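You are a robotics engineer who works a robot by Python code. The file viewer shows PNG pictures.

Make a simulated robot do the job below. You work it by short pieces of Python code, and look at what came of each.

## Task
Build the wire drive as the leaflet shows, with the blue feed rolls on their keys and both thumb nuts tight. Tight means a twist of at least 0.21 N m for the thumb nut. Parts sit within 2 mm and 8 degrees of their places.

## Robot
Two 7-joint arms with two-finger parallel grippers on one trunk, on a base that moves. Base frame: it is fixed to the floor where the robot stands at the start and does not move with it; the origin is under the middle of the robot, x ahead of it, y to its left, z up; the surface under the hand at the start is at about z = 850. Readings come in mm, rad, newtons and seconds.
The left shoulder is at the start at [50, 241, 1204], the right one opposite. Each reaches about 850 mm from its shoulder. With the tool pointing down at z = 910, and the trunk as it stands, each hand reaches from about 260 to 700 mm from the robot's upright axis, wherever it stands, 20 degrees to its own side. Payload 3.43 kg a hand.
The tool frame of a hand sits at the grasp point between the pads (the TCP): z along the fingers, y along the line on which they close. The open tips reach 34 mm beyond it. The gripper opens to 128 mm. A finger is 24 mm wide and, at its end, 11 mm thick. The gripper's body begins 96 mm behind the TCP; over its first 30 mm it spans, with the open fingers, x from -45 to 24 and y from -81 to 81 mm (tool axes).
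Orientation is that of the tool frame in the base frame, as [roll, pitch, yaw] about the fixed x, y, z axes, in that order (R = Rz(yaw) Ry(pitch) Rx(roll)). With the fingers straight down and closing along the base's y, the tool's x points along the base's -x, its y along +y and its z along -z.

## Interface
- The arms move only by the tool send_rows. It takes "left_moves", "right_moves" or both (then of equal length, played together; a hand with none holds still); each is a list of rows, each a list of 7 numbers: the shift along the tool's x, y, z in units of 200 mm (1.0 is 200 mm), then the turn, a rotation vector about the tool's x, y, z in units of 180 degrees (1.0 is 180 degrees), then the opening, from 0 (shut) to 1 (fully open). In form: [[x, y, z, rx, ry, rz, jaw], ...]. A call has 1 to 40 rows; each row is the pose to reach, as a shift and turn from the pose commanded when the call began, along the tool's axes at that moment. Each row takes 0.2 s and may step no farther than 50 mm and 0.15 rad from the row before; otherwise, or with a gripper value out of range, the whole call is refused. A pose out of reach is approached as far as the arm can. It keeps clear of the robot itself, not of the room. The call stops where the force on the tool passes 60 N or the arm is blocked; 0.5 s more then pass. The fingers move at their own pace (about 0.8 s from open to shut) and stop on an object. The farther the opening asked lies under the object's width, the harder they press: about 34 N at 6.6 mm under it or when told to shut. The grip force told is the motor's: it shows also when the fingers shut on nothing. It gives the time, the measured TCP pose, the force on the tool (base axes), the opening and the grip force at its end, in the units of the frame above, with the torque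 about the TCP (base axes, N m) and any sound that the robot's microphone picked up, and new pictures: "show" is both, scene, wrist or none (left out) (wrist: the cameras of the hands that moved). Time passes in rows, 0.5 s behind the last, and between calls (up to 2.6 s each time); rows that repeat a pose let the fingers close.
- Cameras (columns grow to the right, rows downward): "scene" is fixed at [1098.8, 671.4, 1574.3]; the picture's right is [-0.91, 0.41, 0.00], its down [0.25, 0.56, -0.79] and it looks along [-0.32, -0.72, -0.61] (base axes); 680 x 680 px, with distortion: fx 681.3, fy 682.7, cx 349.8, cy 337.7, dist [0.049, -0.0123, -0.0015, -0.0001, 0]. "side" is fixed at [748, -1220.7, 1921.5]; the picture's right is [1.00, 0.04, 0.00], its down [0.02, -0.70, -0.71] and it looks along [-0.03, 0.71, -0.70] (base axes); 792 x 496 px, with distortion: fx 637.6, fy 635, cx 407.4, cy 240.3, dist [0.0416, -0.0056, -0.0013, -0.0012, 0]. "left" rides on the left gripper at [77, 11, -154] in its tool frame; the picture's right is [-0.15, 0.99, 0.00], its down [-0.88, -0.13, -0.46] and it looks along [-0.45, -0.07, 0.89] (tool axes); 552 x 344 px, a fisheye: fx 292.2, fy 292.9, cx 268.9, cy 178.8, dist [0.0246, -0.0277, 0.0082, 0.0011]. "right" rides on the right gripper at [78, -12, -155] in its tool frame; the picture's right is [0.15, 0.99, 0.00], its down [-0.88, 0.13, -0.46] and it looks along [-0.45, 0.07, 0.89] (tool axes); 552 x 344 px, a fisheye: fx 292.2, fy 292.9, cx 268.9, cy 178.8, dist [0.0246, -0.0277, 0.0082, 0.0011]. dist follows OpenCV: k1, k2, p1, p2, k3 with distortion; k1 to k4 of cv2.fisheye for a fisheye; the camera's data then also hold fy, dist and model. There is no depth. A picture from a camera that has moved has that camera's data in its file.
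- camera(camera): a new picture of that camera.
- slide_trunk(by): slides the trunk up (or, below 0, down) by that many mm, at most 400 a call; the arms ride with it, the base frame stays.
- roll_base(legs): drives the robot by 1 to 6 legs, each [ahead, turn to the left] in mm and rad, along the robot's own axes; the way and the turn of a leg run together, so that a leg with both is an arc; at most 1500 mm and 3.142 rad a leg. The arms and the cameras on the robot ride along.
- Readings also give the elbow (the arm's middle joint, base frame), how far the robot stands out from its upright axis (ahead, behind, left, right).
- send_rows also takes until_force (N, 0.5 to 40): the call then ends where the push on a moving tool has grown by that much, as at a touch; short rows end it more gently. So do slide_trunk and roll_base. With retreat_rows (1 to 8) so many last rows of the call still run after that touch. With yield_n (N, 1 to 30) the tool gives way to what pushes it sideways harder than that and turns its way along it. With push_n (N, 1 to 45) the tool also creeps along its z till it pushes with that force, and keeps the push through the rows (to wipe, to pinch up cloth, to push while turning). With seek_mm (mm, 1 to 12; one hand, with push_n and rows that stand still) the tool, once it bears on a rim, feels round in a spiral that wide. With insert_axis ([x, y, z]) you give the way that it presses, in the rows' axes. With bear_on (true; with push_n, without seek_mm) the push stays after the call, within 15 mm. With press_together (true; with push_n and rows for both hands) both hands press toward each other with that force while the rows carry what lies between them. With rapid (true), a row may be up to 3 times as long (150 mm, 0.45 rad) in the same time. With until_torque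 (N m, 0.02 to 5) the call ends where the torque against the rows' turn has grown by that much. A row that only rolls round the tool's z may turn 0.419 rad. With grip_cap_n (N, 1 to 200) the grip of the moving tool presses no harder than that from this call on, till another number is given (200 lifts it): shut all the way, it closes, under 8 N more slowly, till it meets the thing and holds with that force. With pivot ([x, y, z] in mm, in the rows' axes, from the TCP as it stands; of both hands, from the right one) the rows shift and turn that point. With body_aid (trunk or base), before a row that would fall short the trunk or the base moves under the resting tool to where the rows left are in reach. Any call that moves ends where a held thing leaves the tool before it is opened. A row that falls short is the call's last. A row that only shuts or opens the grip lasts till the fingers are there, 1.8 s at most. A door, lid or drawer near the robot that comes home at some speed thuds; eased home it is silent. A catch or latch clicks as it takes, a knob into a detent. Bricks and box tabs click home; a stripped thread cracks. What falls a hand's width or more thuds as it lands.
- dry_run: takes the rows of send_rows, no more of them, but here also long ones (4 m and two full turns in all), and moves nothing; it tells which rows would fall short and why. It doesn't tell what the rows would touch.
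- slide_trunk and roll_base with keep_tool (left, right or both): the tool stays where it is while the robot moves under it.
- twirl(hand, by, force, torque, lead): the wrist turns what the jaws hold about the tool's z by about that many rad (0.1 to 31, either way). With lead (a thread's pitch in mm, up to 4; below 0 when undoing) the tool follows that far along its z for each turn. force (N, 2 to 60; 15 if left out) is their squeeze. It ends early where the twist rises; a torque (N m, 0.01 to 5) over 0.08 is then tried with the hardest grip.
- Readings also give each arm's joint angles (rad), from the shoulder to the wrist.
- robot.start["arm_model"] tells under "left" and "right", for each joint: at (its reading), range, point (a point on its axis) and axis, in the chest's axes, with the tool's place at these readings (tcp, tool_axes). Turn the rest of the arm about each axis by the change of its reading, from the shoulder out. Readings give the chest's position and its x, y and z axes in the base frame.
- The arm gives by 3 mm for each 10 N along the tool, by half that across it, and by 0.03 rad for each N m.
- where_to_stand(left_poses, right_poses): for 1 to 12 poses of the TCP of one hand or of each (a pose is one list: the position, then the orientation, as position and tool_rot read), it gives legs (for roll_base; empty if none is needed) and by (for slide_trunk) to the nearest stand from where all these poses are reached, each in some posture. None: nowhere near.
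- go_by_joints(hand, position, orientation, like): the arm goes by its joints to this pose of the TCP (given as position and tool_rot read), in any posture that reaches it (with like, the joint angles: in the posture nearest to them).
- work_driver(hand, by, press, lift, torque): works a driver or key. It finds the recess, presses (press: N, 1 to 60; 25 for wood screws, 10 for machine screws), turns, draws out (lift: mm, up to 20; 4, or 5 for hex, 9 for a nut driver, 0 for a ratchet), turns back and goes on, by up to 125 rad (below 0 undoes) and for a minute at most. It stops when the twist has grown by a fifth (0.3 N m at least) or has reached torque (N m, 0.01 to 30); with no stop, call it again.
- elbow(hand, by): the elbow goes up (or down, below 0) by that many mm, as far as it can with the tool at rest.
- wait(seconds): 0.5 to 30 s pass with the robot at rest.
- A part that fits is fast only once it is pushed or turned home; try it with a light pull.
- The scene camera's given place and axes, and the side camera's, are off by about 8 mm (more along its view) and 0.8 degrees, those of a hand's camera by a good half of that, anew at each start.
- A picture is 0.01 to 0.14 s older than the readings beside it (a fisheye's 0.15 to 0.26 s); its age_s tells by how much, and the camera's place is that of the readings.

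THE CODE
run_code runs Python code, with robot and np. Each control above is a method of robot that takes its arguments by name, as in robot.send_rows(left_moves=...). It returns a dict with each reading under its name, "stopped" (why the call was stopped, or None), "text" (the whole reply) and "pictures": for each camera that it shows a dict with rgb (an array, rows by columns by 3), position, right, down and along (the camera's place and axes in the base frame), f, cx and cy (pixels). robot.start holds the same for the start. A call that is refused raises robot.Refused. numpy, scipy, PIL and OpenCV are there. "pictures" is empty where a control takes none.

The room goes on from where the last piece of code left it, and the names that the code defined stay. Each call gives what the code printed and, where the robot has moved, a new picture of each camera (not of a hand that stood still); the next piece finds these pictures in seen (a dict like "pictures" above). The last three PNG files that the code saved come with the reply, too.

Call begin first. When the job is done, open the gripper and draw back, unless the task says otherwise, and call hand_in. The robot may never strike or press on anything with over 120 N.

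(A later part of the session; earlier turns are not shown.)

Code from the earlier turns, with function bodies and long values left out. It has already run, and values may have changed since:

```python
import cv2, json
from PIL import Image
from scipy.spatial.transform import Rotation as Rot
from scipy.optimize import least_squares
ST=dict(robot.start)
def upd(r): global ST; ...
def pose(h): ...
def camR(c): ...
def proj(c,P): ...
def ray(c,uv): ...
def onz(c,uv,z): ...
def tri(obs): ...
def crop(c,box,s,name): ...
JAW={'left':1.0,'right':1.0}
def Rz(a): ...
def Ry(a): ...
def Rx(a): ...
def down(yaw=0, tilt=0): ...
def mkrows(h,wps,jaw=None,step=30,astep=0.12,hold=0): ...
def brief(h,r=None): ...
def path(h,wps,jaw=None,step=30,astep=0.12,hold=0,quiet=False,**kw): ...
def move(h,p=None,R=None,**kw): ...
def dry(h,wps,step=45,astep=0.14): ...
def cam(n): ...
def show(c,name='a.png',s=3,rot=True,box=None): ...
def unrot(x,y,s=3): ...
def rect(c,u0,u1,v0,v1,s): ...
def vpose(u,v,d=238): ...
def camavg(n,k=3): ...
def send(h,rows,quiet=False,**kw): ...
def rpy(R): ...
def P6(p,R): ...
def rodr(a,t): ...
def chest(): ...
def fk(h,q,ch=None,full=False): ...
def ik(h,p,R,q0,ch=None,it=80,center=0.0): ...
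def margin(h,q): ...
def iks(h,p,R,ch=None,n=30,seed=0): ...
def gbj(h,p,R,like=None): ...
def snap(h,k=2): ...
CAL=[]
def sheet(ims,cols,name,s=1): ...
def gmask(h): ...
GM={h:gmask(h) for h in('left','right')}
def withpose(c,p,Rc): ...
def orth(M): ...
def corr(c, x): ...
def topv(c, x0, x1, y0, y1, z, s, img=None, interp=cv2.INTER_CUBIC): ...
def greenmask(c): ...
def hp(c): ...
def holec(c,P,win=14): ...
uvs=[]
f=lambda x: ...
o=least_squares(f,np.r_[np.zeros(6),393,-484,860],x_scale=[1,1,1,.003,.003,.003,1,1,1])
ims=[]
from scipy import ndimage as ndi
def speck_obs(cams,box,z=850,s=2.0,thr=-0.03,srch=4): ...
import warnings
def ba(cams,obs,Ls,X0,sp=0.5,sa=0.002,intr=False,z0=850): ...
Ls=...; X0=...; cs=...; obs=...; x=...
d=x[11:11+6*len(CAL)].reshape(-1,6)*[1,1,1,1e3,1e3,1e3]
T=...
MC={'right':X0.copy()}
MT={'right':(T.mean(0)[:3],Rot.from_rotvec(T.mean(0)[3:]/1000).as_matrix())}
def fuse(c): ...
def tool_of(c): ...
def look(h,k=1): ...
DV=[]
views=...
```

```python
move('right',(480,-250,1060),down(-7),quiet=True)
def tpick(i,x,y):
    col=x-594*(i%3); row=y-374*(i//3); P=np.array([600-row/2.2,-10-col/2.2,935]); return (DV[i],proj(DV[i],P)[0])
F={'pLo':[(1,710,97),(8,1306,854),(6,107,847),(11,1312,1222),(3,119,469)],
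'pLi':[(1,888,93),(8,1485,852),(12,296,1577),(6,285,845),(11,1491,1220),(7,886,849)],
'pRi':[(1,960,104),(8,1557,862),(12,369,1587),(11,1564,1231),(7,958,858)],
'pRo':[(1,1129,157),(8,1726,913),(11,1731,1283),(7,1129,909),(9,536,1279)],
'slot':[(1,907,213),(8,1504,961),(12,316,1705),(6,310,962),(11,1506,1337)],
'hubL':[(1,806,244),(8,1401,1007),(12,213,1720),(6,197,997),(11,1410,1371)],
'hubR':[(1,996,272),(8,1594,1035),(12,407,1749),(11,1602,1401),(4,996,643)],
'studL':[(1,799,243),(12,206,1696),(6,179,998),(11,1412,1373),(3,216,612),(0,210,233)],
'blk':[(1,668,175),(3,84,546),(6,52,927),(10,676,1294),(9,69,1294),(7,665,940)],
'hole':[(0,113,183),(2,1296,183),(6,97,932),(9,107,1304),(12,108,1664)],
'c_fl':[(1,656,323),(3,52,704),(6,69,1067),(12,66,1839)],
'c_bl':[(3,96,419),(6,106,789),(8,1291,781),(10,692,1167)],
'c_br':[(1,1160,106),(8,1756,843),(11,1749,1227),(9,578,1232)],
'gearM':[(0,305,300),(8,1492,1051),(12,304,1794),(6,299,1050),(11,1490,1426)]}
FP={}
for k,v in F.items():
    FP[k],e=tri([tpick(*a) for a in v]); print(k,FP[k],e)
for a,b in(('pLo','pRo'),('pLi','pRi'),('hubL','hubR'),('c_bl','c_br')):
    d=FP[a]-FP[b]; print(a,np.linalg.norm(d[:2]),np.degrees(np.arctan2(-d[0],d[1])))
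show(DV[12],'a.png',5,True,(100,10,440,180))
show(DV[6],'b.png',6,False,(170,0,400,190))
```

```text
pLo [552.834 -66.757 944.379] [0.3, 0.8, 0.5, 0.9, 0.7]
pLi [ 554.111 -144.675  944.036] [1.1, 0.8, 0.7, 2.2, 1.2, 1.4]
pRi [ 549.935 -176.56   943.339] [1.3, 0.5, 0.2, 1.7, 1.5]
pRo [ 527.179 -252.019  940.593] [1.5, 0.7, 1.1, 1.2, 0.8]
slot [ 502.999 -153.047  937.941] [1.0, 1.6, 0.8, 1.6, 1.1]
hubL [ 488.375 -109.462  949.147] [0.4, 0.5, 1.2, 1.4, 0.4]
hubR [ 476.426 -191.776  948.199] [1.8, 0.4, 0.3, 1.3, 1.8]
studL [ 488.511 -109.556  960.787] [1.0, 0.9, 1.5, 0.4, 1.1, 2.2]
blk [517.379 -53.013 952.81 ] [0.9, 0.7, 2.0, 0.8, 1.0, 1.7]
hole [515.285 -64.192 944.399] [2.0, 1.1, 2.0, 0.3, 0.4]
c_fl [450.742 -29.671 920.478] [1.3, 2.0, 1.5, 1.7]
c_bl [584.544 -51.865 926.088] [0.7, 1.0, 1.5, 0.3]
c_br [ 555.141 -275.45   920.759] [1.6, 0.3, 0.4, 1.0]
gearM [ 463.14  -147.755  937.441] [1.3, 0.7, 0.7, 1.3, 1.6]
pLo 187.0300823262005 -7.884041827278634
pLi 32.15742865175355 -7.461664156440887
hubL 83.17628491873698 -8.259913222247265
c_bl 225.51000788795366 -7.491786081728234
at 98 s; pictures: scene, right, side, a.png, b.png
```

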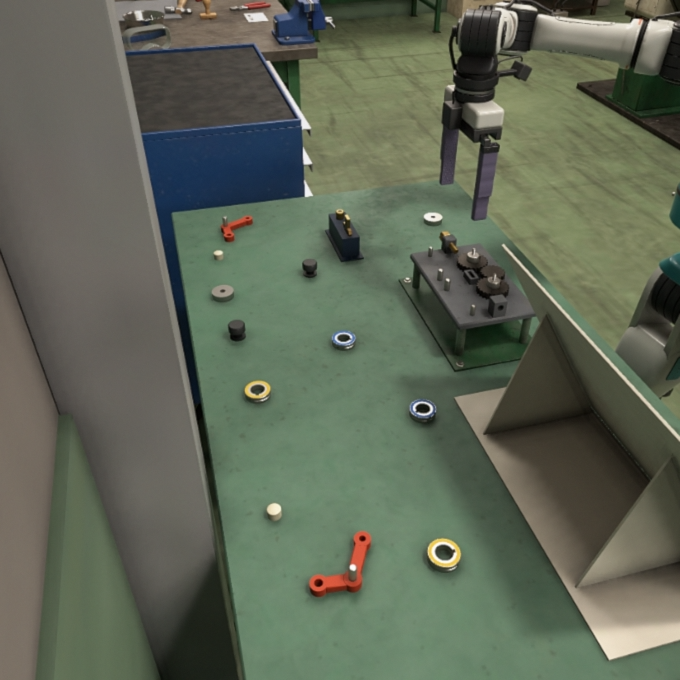

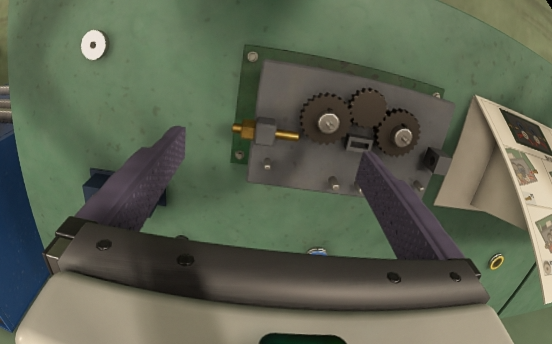

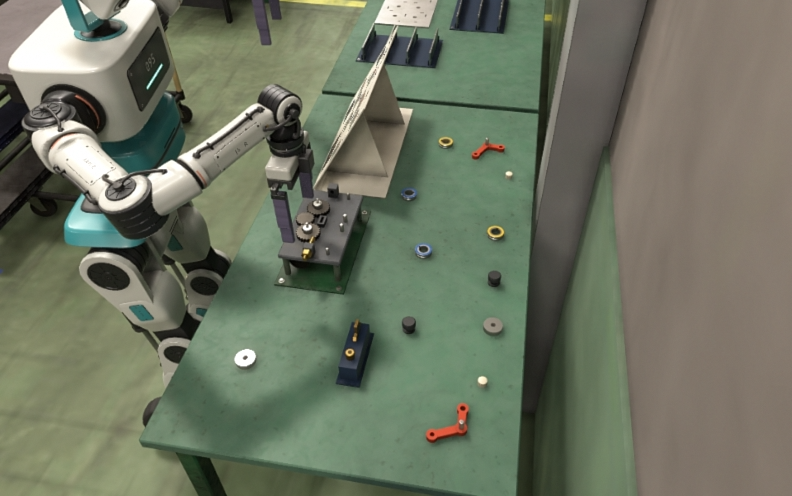

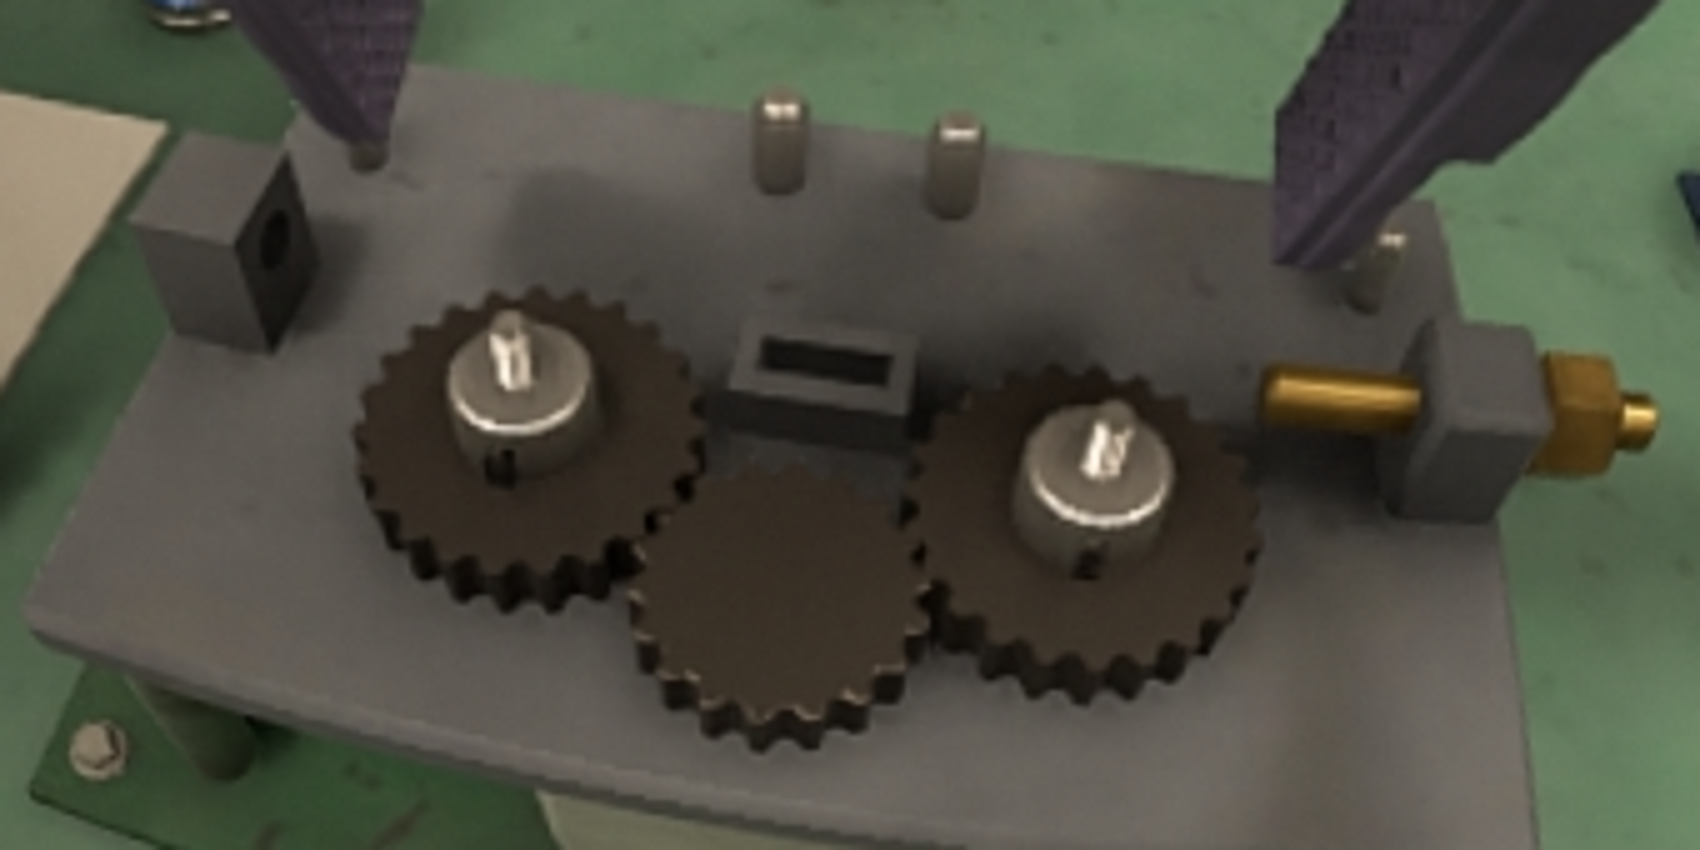

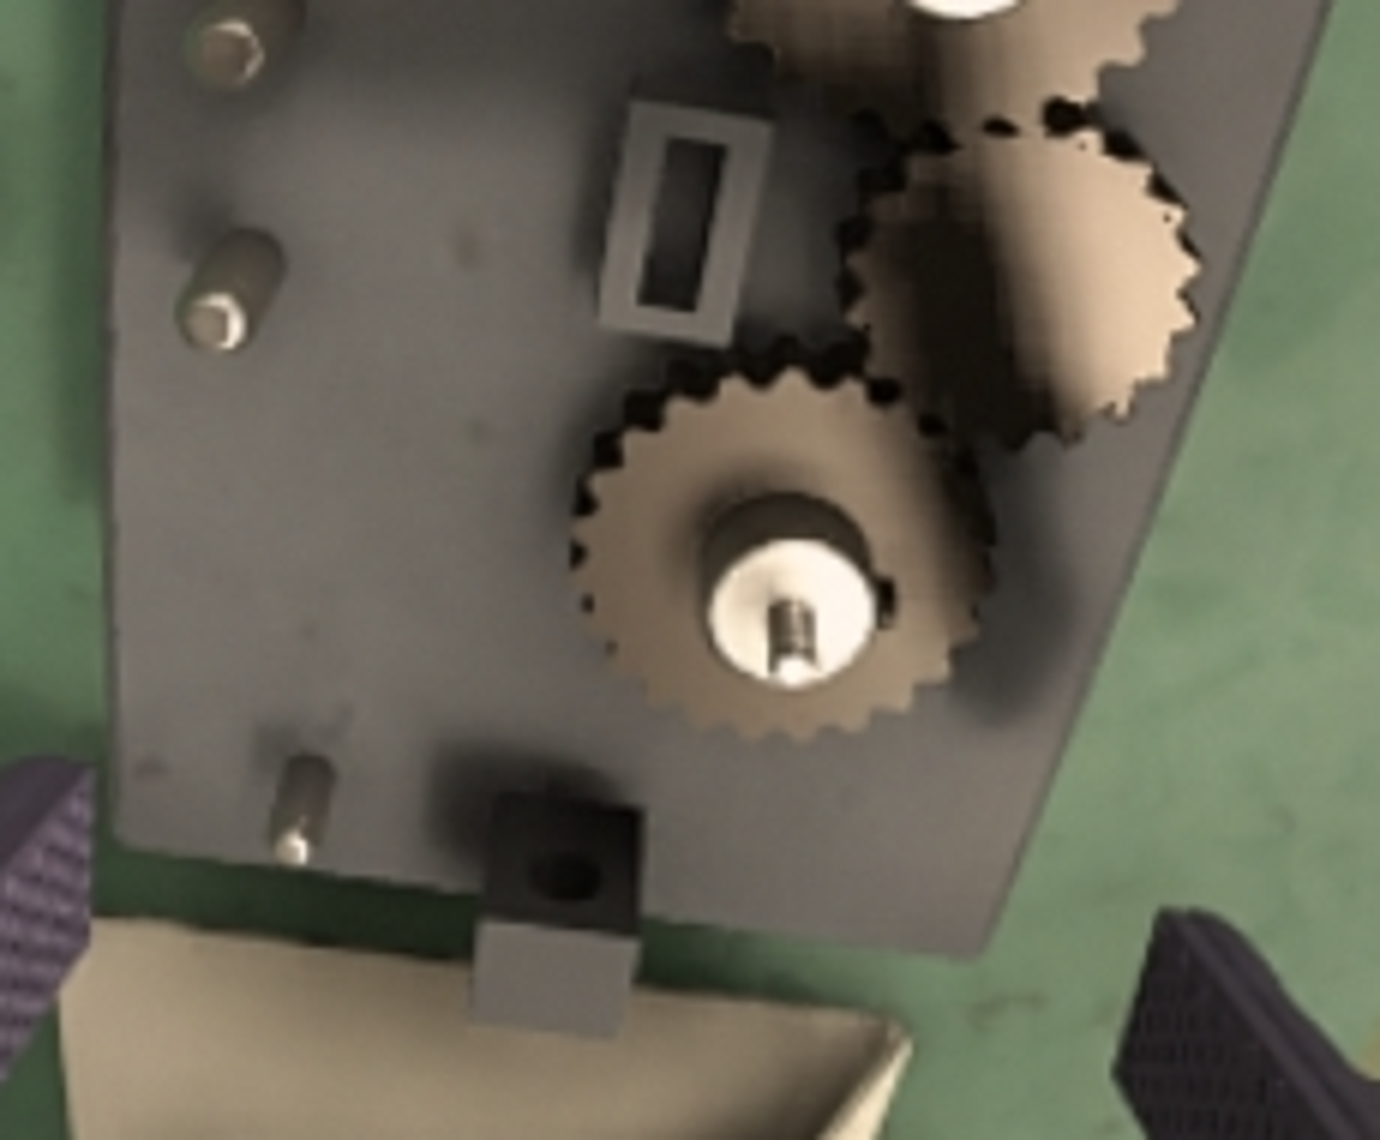

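```python
def circ(c,r,n=24,a0=0,a1=360,ax=None):
    a=np.radians(np.linspace(a0,a1,n,endpoint=(a1-a0)<360)); A=np.eye(3) if ax is None else ax
    d=np.c_[np.cos(a),np.sin(a),0*a]@A.T; t=np.c_[-np.sin(a),np.cos(a),0*a]@A.T
    return np.array(c,float)+r*d,t
def line(a,b,n=8,m=0.12):
    a=np.array(a,float);b=np.array(b,float); s=np.linspace(m,1-m,n)[:,None]
    return a+(b-a)*s,np.tile((b-a)/np.linalg.norm(b-a),(n,1))
def rectE(cu,cv,hu,hv,z,n=6,m=0.15):
    C=[(cu+hu,cv-hv,z),(cu+hu,cv+hv,z),(cu-hu,cv+hv,z),(cu-hu,cv-hv,z)]
    return [line(C[i],C[(i+1)%4],n,m) for i in range(4)]
def cylE(a,b,r,eye,n=5,m=0.15):
    a=np.array(a,float);b=np.array(b,float); s=np.cross(b-a,eye-(a+b)/2); s/=np.linalg.norm(s)
    return [line(a+s*r,b+s*r,n,m),line(b-s*r,a-s*r,n,m)]
def cat(E): return np.vstack([e[0] for e in E]),np.vstack([e[1] for e in E])
def findedges(c,P,T,rng,mask=None,thr=4.0):
    if 'sm' not in c: c['sm']=cv2.GaussianBlur(c['rgb'].astype(np.float32),(0,0),0.5)
    u=proj(c,P); t=proj(c,P+T*0.2)-u; t/=np.maximum(np.linalg.norm(t,axis=1),1e-9)[:,None]; n=np.c_[-t[:,1],t[:,0]]
    s=np.arange(-rng-0.5,rng+0.51,0.25); prof=0
    for k in(-0.7,0,0.7):
        X=(u[:,None]+n[:,None]*s[None,:,None]+t[:,None]*k).astype(np.float32)
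        prof=prof+cv2.remap(c['sm'],X[...,0],X[...,1],cv2.INTER_CUBIC,borderMode=cv2.BORDER_REPLICATE)/3
    g=np.linalg.norm(prof[:,4:]-prof[:,:-4],axis=2)/np.sqrt(3); ss=s[2:-2]
    loc=np.zeros_like(g,bool); loc[:,1:-1]=(g[:,1:-1]>=g[:,:-2])&(g[:,1:-1]>=g[:,2:])
    sc_=np.sqrt(g)*np.exp(-0.5*(ss/(rng*0.7))**2)*loc; j=np.clip(sc_.argmax(1),1,len(ss)-2); i=np.arange(len(P))
    den=g[i,j-1]-2*g[i,j]+g[i,j+1]; off=ss[j]+0.25*np.clip(0.5*(g[i,j-1]-g[i,j+1])/np.where(np.abs(den)<1e-6,-1,den),-1,1)
    ok=(sc_.max(1)>0)&(g[i,j]>thr)&(u[:,0]>3)&(u[:,0]<c['rgb'].shape[1]-4)&(u[:,1]>3)&(u[:,1]<c['rgb'].shape[0]-4)
    if mask is not None: ok&=mask[np.clip(u[:,1].astype(int),0,343),np.clip(u[:,0].astype(int),0,551)]>0
    return u+n*off[:,None],n,ok*np.minimum(1,g[i,j]/15)
def fitmodel(model,par,free,cams,rngs=(4,3,2,1.5),camfree=False,sp=0.45,sa=0.002,prior=None,masks=None,verbose=True):
    par=dict(par); n=len(cams); nf=len(free); x=np.r_[[par[k] for k in free],np.zeros(6*n if camfree else 0)]; x0=x.copy()
    prior=prior or {}; ps=np.array([prior.get(k,30.) for k in free])
    def un(x):
        p=dict(par); p.update(zip(free,x[:nf]))
        return p,([corr(c,x[nf+6*i:nf+6*i+6]*[1,1,1,.001,.001,.001]) for i,c in enumerate(cams)] if camfree else cams)
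    for c in cams:
        if 'sm' not in c: c['sm']=cv2.GaussianBlur(c['rgb'].astype(np.float32),(0,0),0.5)
    for rng in rngs:
        p,cs=un(x); eyes=[c['position'].copy() for c in cs]
        O=[findedges(c,*model(p,c),rng,(masks[i] if masks is not None else c.get('mask',GM.get(c.get('h'))))) for i,c in enumerate(cs)]
        k=max(0.3,rng/4)
        def rview(p,c,o):
            r=((proj(c,model(p,c)[0])-o[0])*o[1]).sum(1); return np.sqrt(o[2])*np.sign(r)*np.sqrt(np.log1p((r/k)**2))*k/0.5
        def f(x):
            p,cs=un(x); out=[rview(p,c,o) for c,o in zip(cs,O)]
            return np.concatenate(out+[(x[:nf]-x0[:nf])/ps,(x[nf:].reshape(-1,6)/([sp]*3+[sa*1000]*3)).ravel()])
        sparsity=None
        o=least_squares(f,x,max_nfev=6,diff_step=None); x=o.x
    p,cs=un(x)
    if verbose:
        sd=np.sqrt(np.diag(np.linalg.inv(o.jac.T@o.jac)))
        r=np.concatenate([(((proj(c,model(p,c)[0])-q[0])*q[1]).sum(1))[q[2]>0] for c,q in zip(cs,O)])
        print(' '.join('%s=%.2f(%.2f)'%(k,p[k],s) for k,s in zip(free,sd)),'| n',len(r),'med|r| %.2f'%np.median(np.abs(r)))
    return p,cs
def overlay(c,P,s=5,pad=15,box=None,col=(255,0,255),rot=False,extra=None):
    u=proj(c,P)
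    if box is None: box=(max(0,int(u[:,0].min()-pad)),max(0,int(u[:,1].min()-pad)),min(c['rgb'].shape[1],int(u[:,0].max()+pad)),min(c['rgb'].shape[0],int(u[:,1].max()+pad)))
    im=np.array(Image.fromarray(c['rgb']).crop(box)); im=cv2.resize(im,None,fx=s,fy=s,interpolation=cv2.INTER_CUBIC)
    for pts,cl in [(u,col)]+([(proj(c,extra),(0,255,255))] if extra is not None else []):
        for q in pts: cv2.circle(im,(int((q[0]-box[0]+.5)*s),int((q[1]-box[1]+.5)*s)),1 if s<6 else 2,cl,-1)
    return im[::-1,::-1].copy() if rot else im
def save(im,name): Image.fromarray(im).save(name)
def hcat(ims):
    H=max(i.shape[0] for i in ims); return np.hstack([np.pad(i,((0,H-i.shape[0]),(0,4),(0,0))) for i in ims])
def vcat(ims):
    W=max(i.shape[1] for i in ims); return np.vstack([np.pad(i,((0,4),(0,W-i.shape[1]),(0,0))) for i in ims])
DP=dict(x=502.9,y=-153.7,yaw=-7.9,zp=921,pu=68.5,pu0=0,pv=114.5,zs=937.5,su=3.6,sv=10,ou=7.6,ov=14,hu=-20.7,hv=41.6,hz=948.6,hr=10.5,iu=49.6,iv=16,iz=943.5,ir=4,qu=37.5,qv=93.5,qz=943,qr=3,bu=0,bv=101.5,bhu=11,bhv=10,bz=953)
def drive_local(p,eye,sel=None):
    E={}
    E['plate']=rectE(p['pu0'],0,p['pu'],p['pv'],p['zp'],14,0.05)
    E['slot']=rectE(0,0,p['su'],p['sv'],p['zs'],4,0.25)+rectE(0,0,p['ou'],p['ov'],p['zs'],5)
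    E['blk']=rectE(p['bu'],p['bv'],p['bhu'],p['bhv'],p['bz'],5)
    for s,nm in((1,'L'),(-1,'R')):
        E['hub'+nm]=[circ((p['hu'],s*p['hv'],p['hz']),p['hr'],24)]
        E['pin'+nm]=cylE((p['iu'],s*p['iv'],p['zp']+2),(p['iu'],s*p['iv'],p['iz']-1),p['ir'],eye)+cylE((p['qu'],s*p['qv'],p['zp']+2),(p['qu'],s*p['qv'],p['qz']-1),p['qr'],eye)
    return cat([e for k in E if sel is None or k in sel for e in E[k]])
def drive(p,c,sel=None):
    R=Rz(p['yaw']); o=np.array([p['x'],p['y'],0]); P,T=drive_local(p,R.T@(c['position']-o),sel); return P@R.T+o,T@R.T
import time; t0=time.time()
free=[k for k in DP if k not in('iz','qz')]
DP,DVc=fitmodel(drive,DP,free,DV,rngs=(3,2,1.5),camfree=True); print(time.time()-t0)
save(overlay(DVc[1],drive(DP,DVc[1])[0],5),'a.png'); save(overlay(DVc[12],drive(DP,DVc[12])[0],5),'b.png'); save(overlay(DVc[7],drive(DP,DVc[7])[0],5),'c.png')
```

```text
x=502.87(0.18) y=-153.45(0.17) yaw=-8.07(0.04) zp=923.23(0.64) pu=68.36(0.18) pu0=-0.80(0.06) pv=113.67(0.30) zs=936.94(0.57) su=3.35(0.05) sv=10.25(0.05) ou=7.76(0.05) ov=13.80(0.05) hu=-20.59(0.06) hv=41.70(0.10) hz=947.81(0.54) hr=9.86(0.03) iu=48.44(0.14) iv=15.84(0.08) ir=3.50(0.05) qu=37.81(0.14) qv=94.67(0.26) qr=2.84(0.06) bu=-0.04(0.08) bv=101.30(0.28) bhu=10.81(0.06) bhv=9.93(0.06) bz=953.68(0.57) | n 2016 med|r| 0.19
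16.910478830337524
at 98 s; pictures: a.png, b.png, c.png
```

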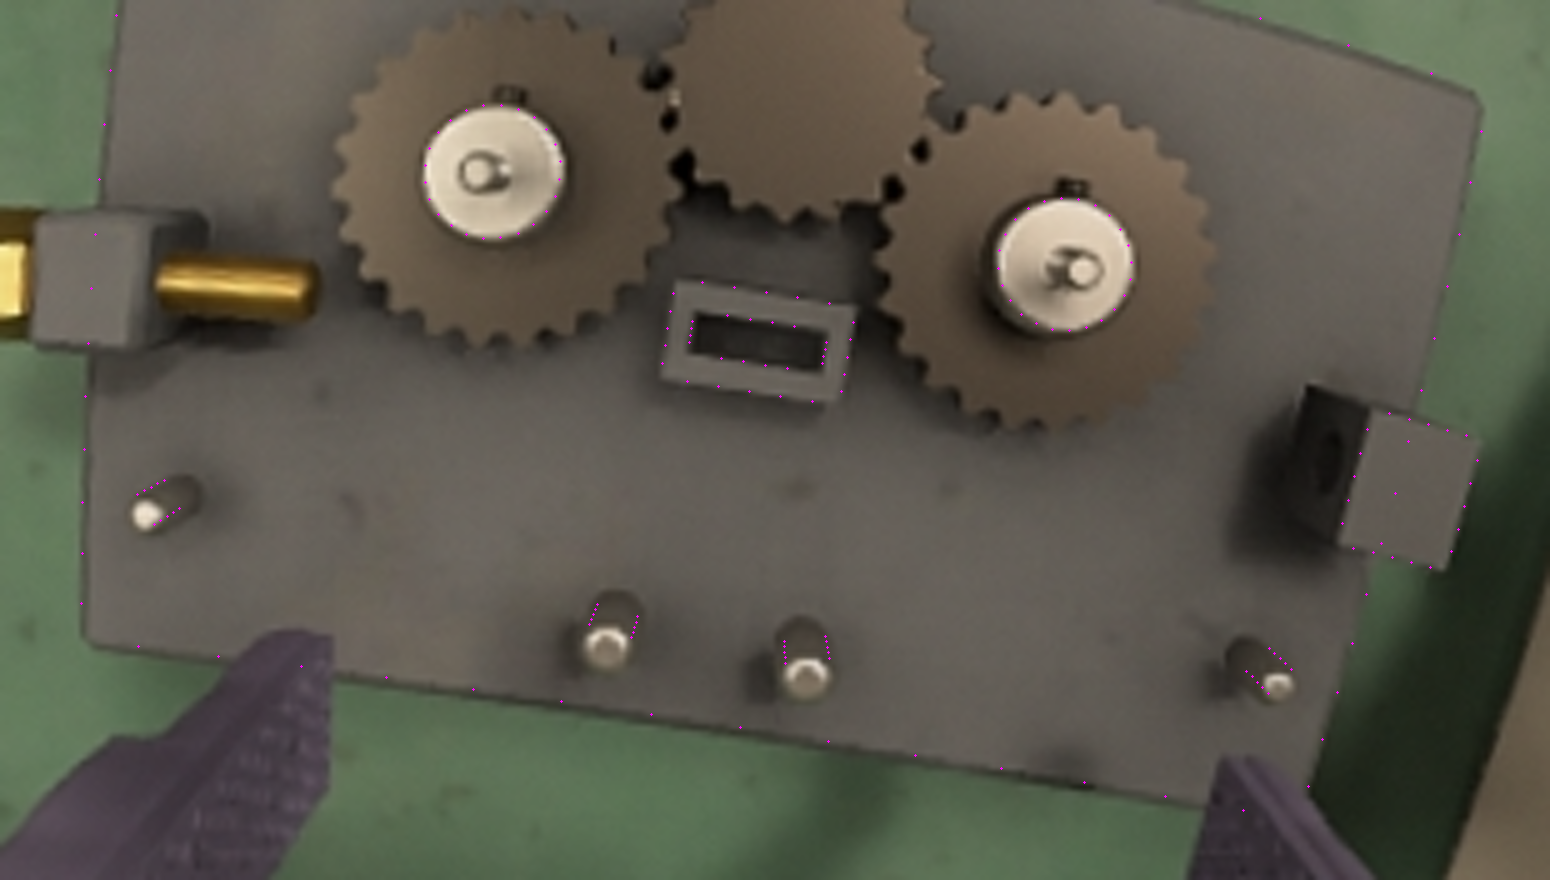

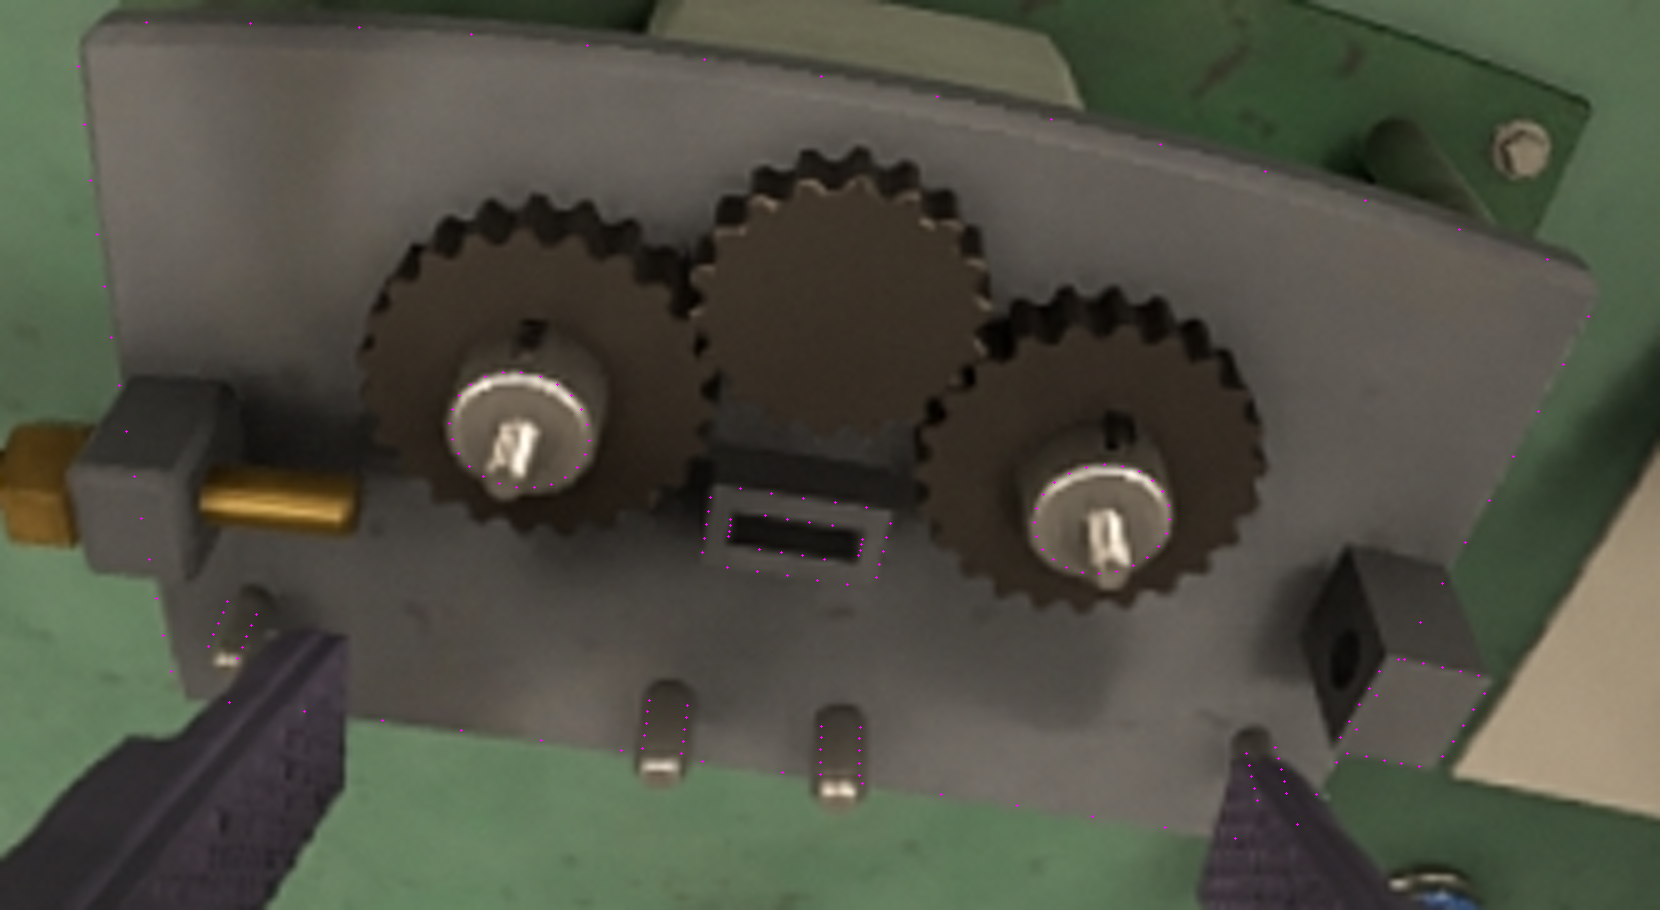

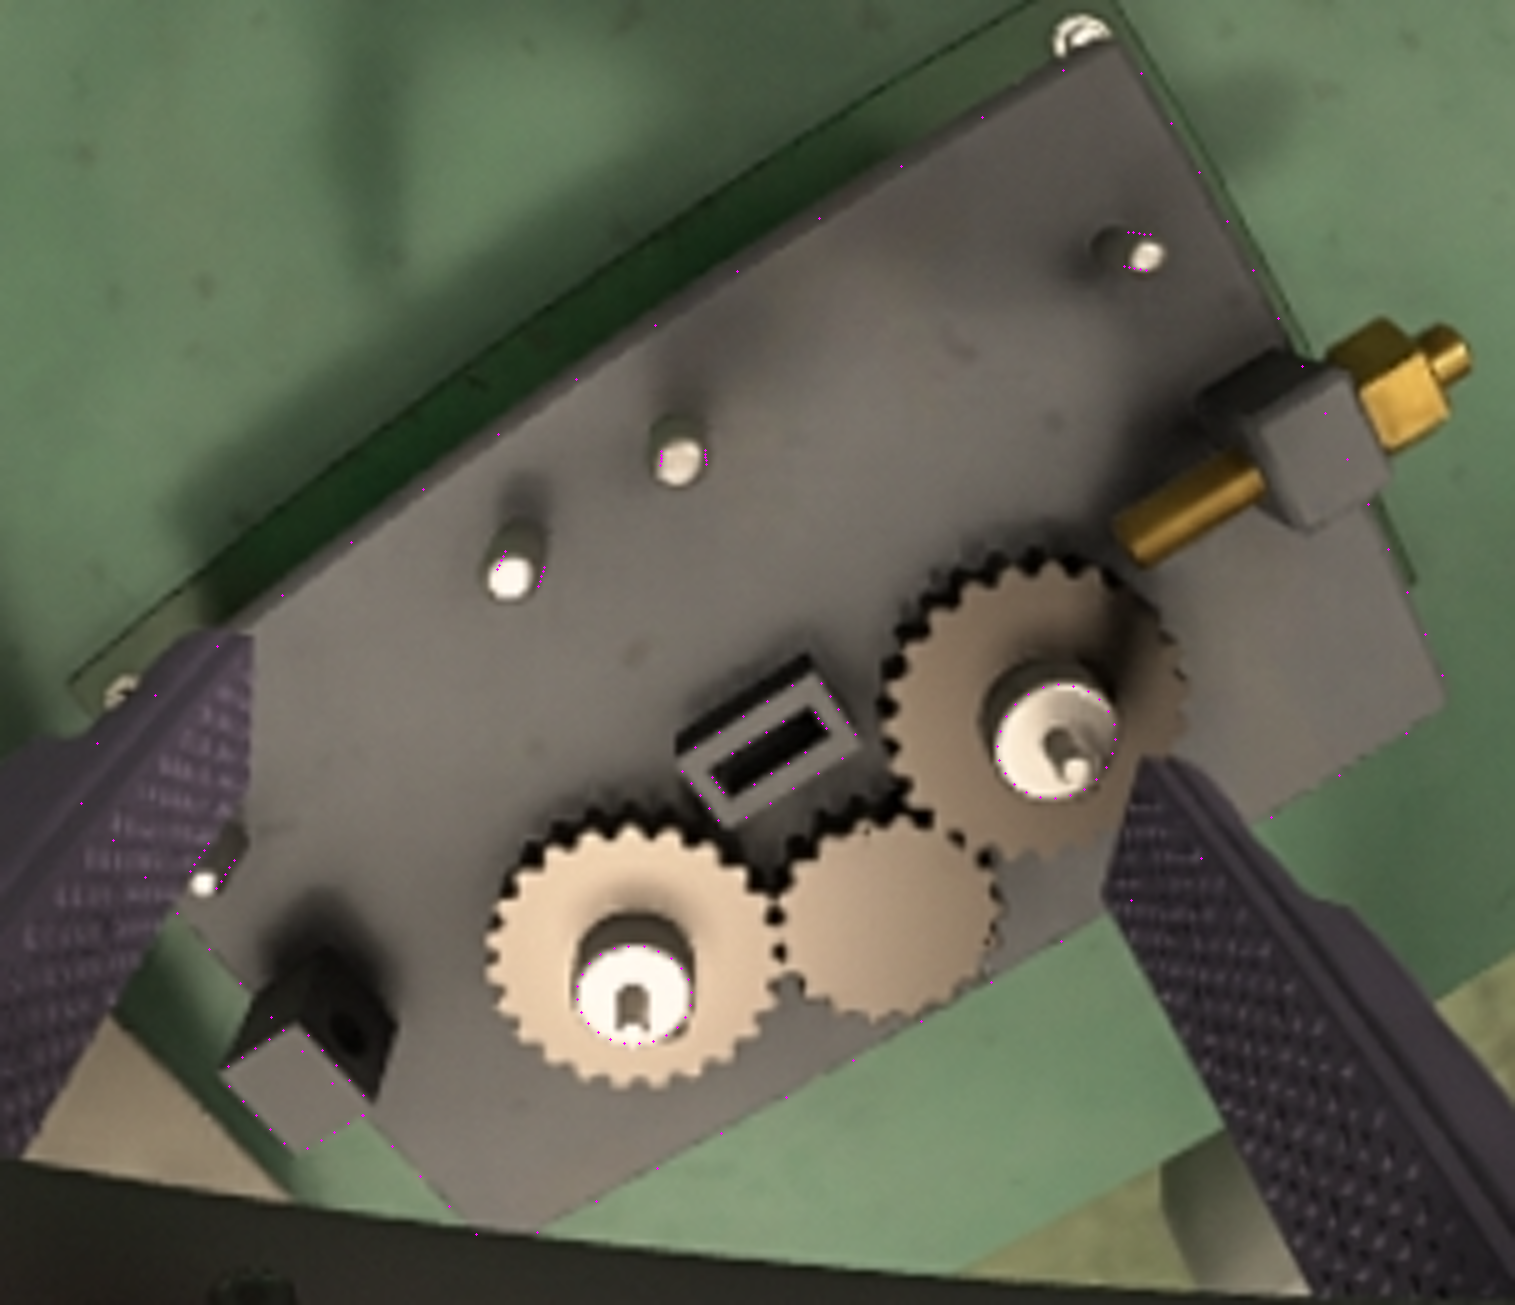

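```python
DY=DP['yaw']
move('right',(470,-430,1000),down(DY),quiet=True)
move('right',(470,-430,894),down(DY),jaw=0.0,step=20,hold=3)
cclosed=look('right')
def creep(h,d,force,step=1.0,jaw=None,**kw):
    p,R=pose(h); d=np.array(d,float); n=max(1,int(np.ceil(np.linalg.norm(d)/step))); j=JAW[h] if jaw is None else jaw
    rows=[[*map(float,R.T@d*i/n/200),0,0,0,j] for i in range(1,n+1)]
    return send(h,rows,until_force=force,**kw)
r=creep('right',(0,0,-14),3,0.7); print(r['text'])
ct=look('right'); print(tool_of(ct)[0])
move('right',pose('right')[0]+[0,0,25],None,jaw=0.3,hold=3)
c30=look('right')
save(hcat([cv2.resize(cclosed['rgb'][100:260,190:350],None,fx=5,fy=5,interpolation=cv2.INTER_CUBIC),cv2.resize(c30['rgb'][100:260,190:350],None,fx=5,fy=5,interpolation=cv2.INTER_CUBIC)]),'a.png')
```

```text
right p [ 470.7 -431.1  893.3] z [ 0.001  0.001 -1.   ] yaw -8.4 F [-0.1, -0.6, -1.0] M [-0.02, -0.02, 0.01] open 0.1 gf 26.3 stop: None
right p [ 470.5 -430.9  883.6] z [ 0.001  0.001 -1.   ] yaw -8.4 F [0.1, 0.4, 0.4] M [0.04, 0.0, 0.01] open 0.1 gf 26.4 stop: stopped in row 18 (right hand): the force on the tool changed by as much as was asked; the commanded pose now lies on the row's line, as far along as the tool got
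  extra {'stopped in row 18 (right hand)': "the force on the tool changed by as much as was asked; the commanded pose now lies on the row's line, as far along as the tool got"}
time: 106.3
left_position: [339.9, 299.0, 1199.8]
left_tool_rot: [-3.141, 0.007, 3.141]
left_ft_force: [0.6, 0.2, 0.7]
left_moment: [0.01, -0.01, -0.02]
left_opening: 127.8
left_gripper_force: 0.1
left_joint angles: [2.173, 1.138, -1.529, 2.004, 2.073, -1.977, 0.976]
left_elbow: [173.0, 513.3, 1309.3]
right_position: [470.5, -430.9, 883.6]
right_tool_rot: [3.14, 0.001, 2.995]
right_ft_force: [0.1, 0.4, 0.4]
right_moment: [0.04, 0.0, 0.01]
right_opening: 0.1
right_gripper_force: 26.4
right_joint angles: [1.279, 1.152, -1.497, 1.508, 1.463, -1.37, 0.508]
right_elbow: [189.7, -513.7, 1182.2]
right joints allow a turn about the tool's z of: [2.443, -3.491]
trunk travel left (down, up): [-393.0, 8.0]
robot x, y, heading: [0.5, 1.8, 0.005]
stands out: [517.0, 280.0, 577.0, 574.0]
chest position: [0.3, -0.1, 1222.1]
chest axes: [[1.0, 0.0, 0.0001], [0.0, 1.0, 0.0], [-0.0001, 0.0, 1.0]]
stopped in row 18 (right hand): the force on the tool changed by as much as was asked; the commanded pose now lies on the row's line, as far along as the tool got
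[ 469.221 -431.371  883.59 ]
right p [ 469.6 -431.7  908.9] z [ 0.001  0.001 -1.   ] yaw -8.4 F [0.7, -0.3, -0.3] M [-0.03, 0.01, -0.01] open 38.2 gf 0.1 stop: None
at 107 s; pictures: scene, right, side, a.png
```

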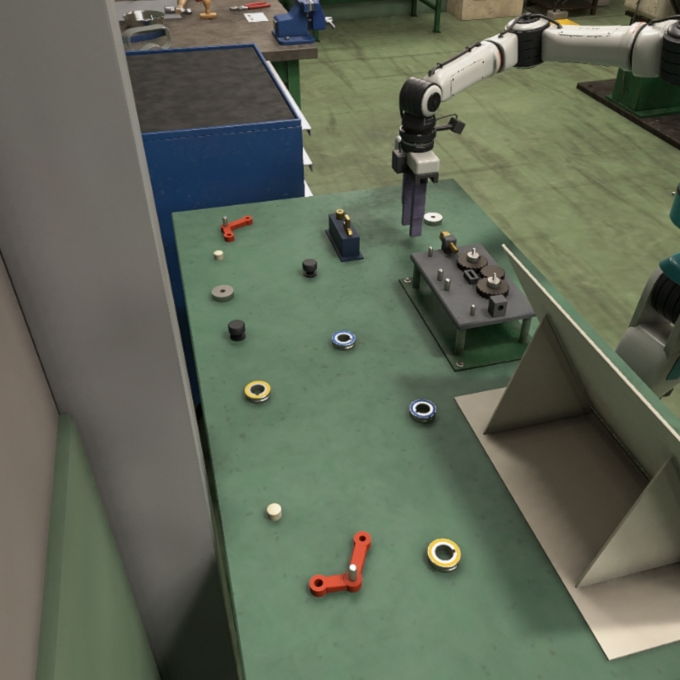

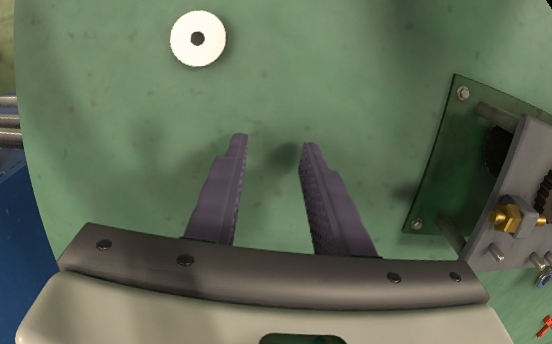

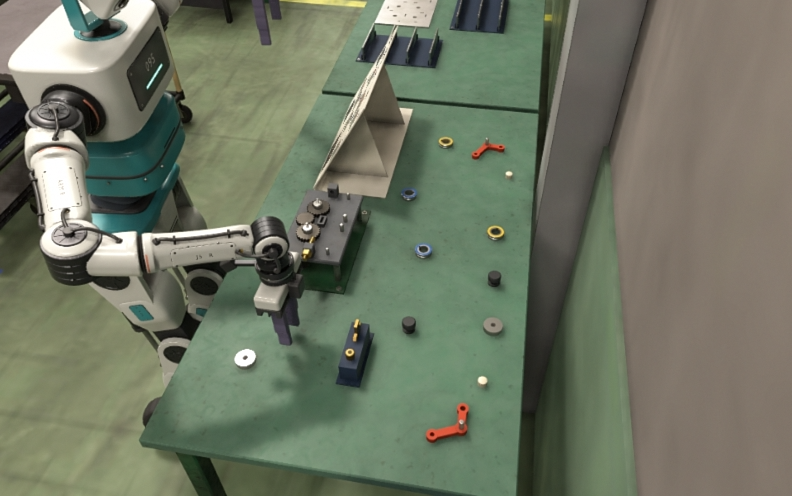

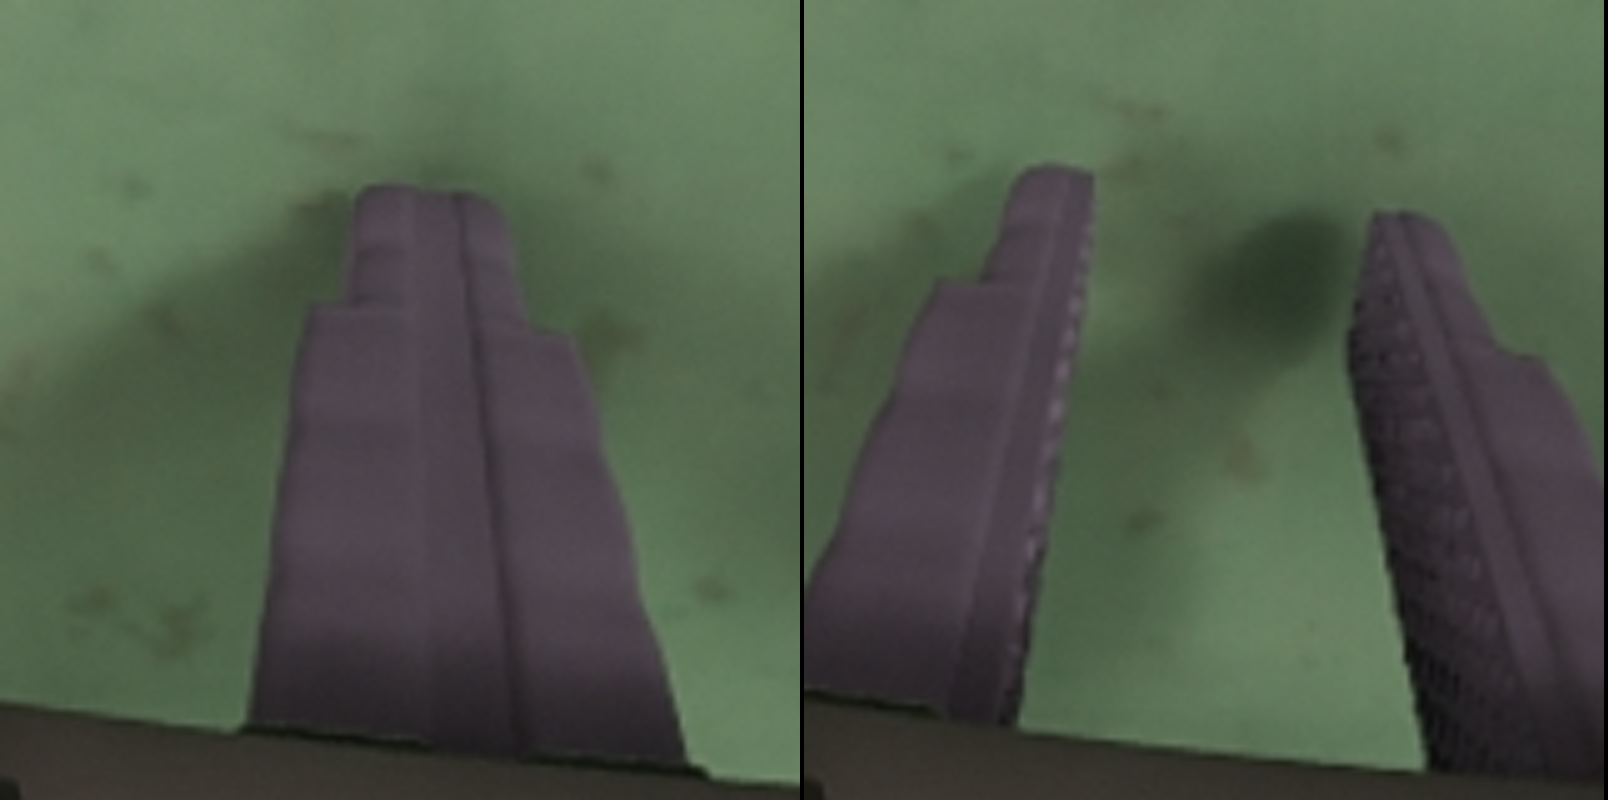

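```python
def toolcam(c):
    t,Rm=MT[c['h']]; return withpose(c,t,Rm.T)
def fingerpts(op):
    E=[]
    for s in(1,-1):
        E+=[line((12,s*op/2,34),(12,s*op/2,-60),20,0),line((-12,s*op/2,34),(-12,s*op/2,-60),20,0),line((12,s*op/2,34),(12,s*(op/2+11),34),5,0),line((12,s*op/2,34),(-12,s*op/2,34),8,0)]
    return cat(E)[0]
save(hcat([overlay(toolcam(cclosed),fingerpts(0),7,box=(230,115,330,250)),overlay(toolcam(c30),fingerpts(38.2),7,box=(210,115,350,250))]),'a.png')
def DW(u,v,z): return Rz(DP['yaw'])@np.array([u,v,0.])+[DP['x'],DP['y'],z]
move('right',(470,-430,1000),down(DY),jaw=0.0,quiet=True)
path('right',[(DW(-48,-88,1000),down(DY)),(DW(-48,-88,966),None)],step=20,hold=2)
r=creep('right',(0,0,-14),3,0.7); ct=look('right'); print(tool_of(ct)[0])
move('right',DW(-48,-88,1030),None,quiet=True)
```

```text
right p [ 441.4 -232.3  965.8] z [-0.    -0.003 -1.   ] yaw -8.0 F [-0.8, 0.1, 0.6] M [0.02, 0.03, 0.01] open 0.1 gf 26.7 stop: None
right p [ 442.8 -233.2  959.6] z [ 0.002 -0.003 -1.   ] yaw -8.0 F [-0.3, 0.0, 0.7] M [0.03, -0.01, 0.0] open 0.1 gf 26.1 stop: stopped in row 16 (right hand): the force on the tool changed by as much as was asked; the commanded pose now lies on the row's line, as far along as the tool got
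  extra {'stopped in row 16 (right hand)': "the force on the tool changed by as much as was asked; the commanded pose now lies on the row's line, as far along as the tool got"}
[ 441.714 -234.142  959.117]
at 116 s; pictures: scene, right, side, a.png
```

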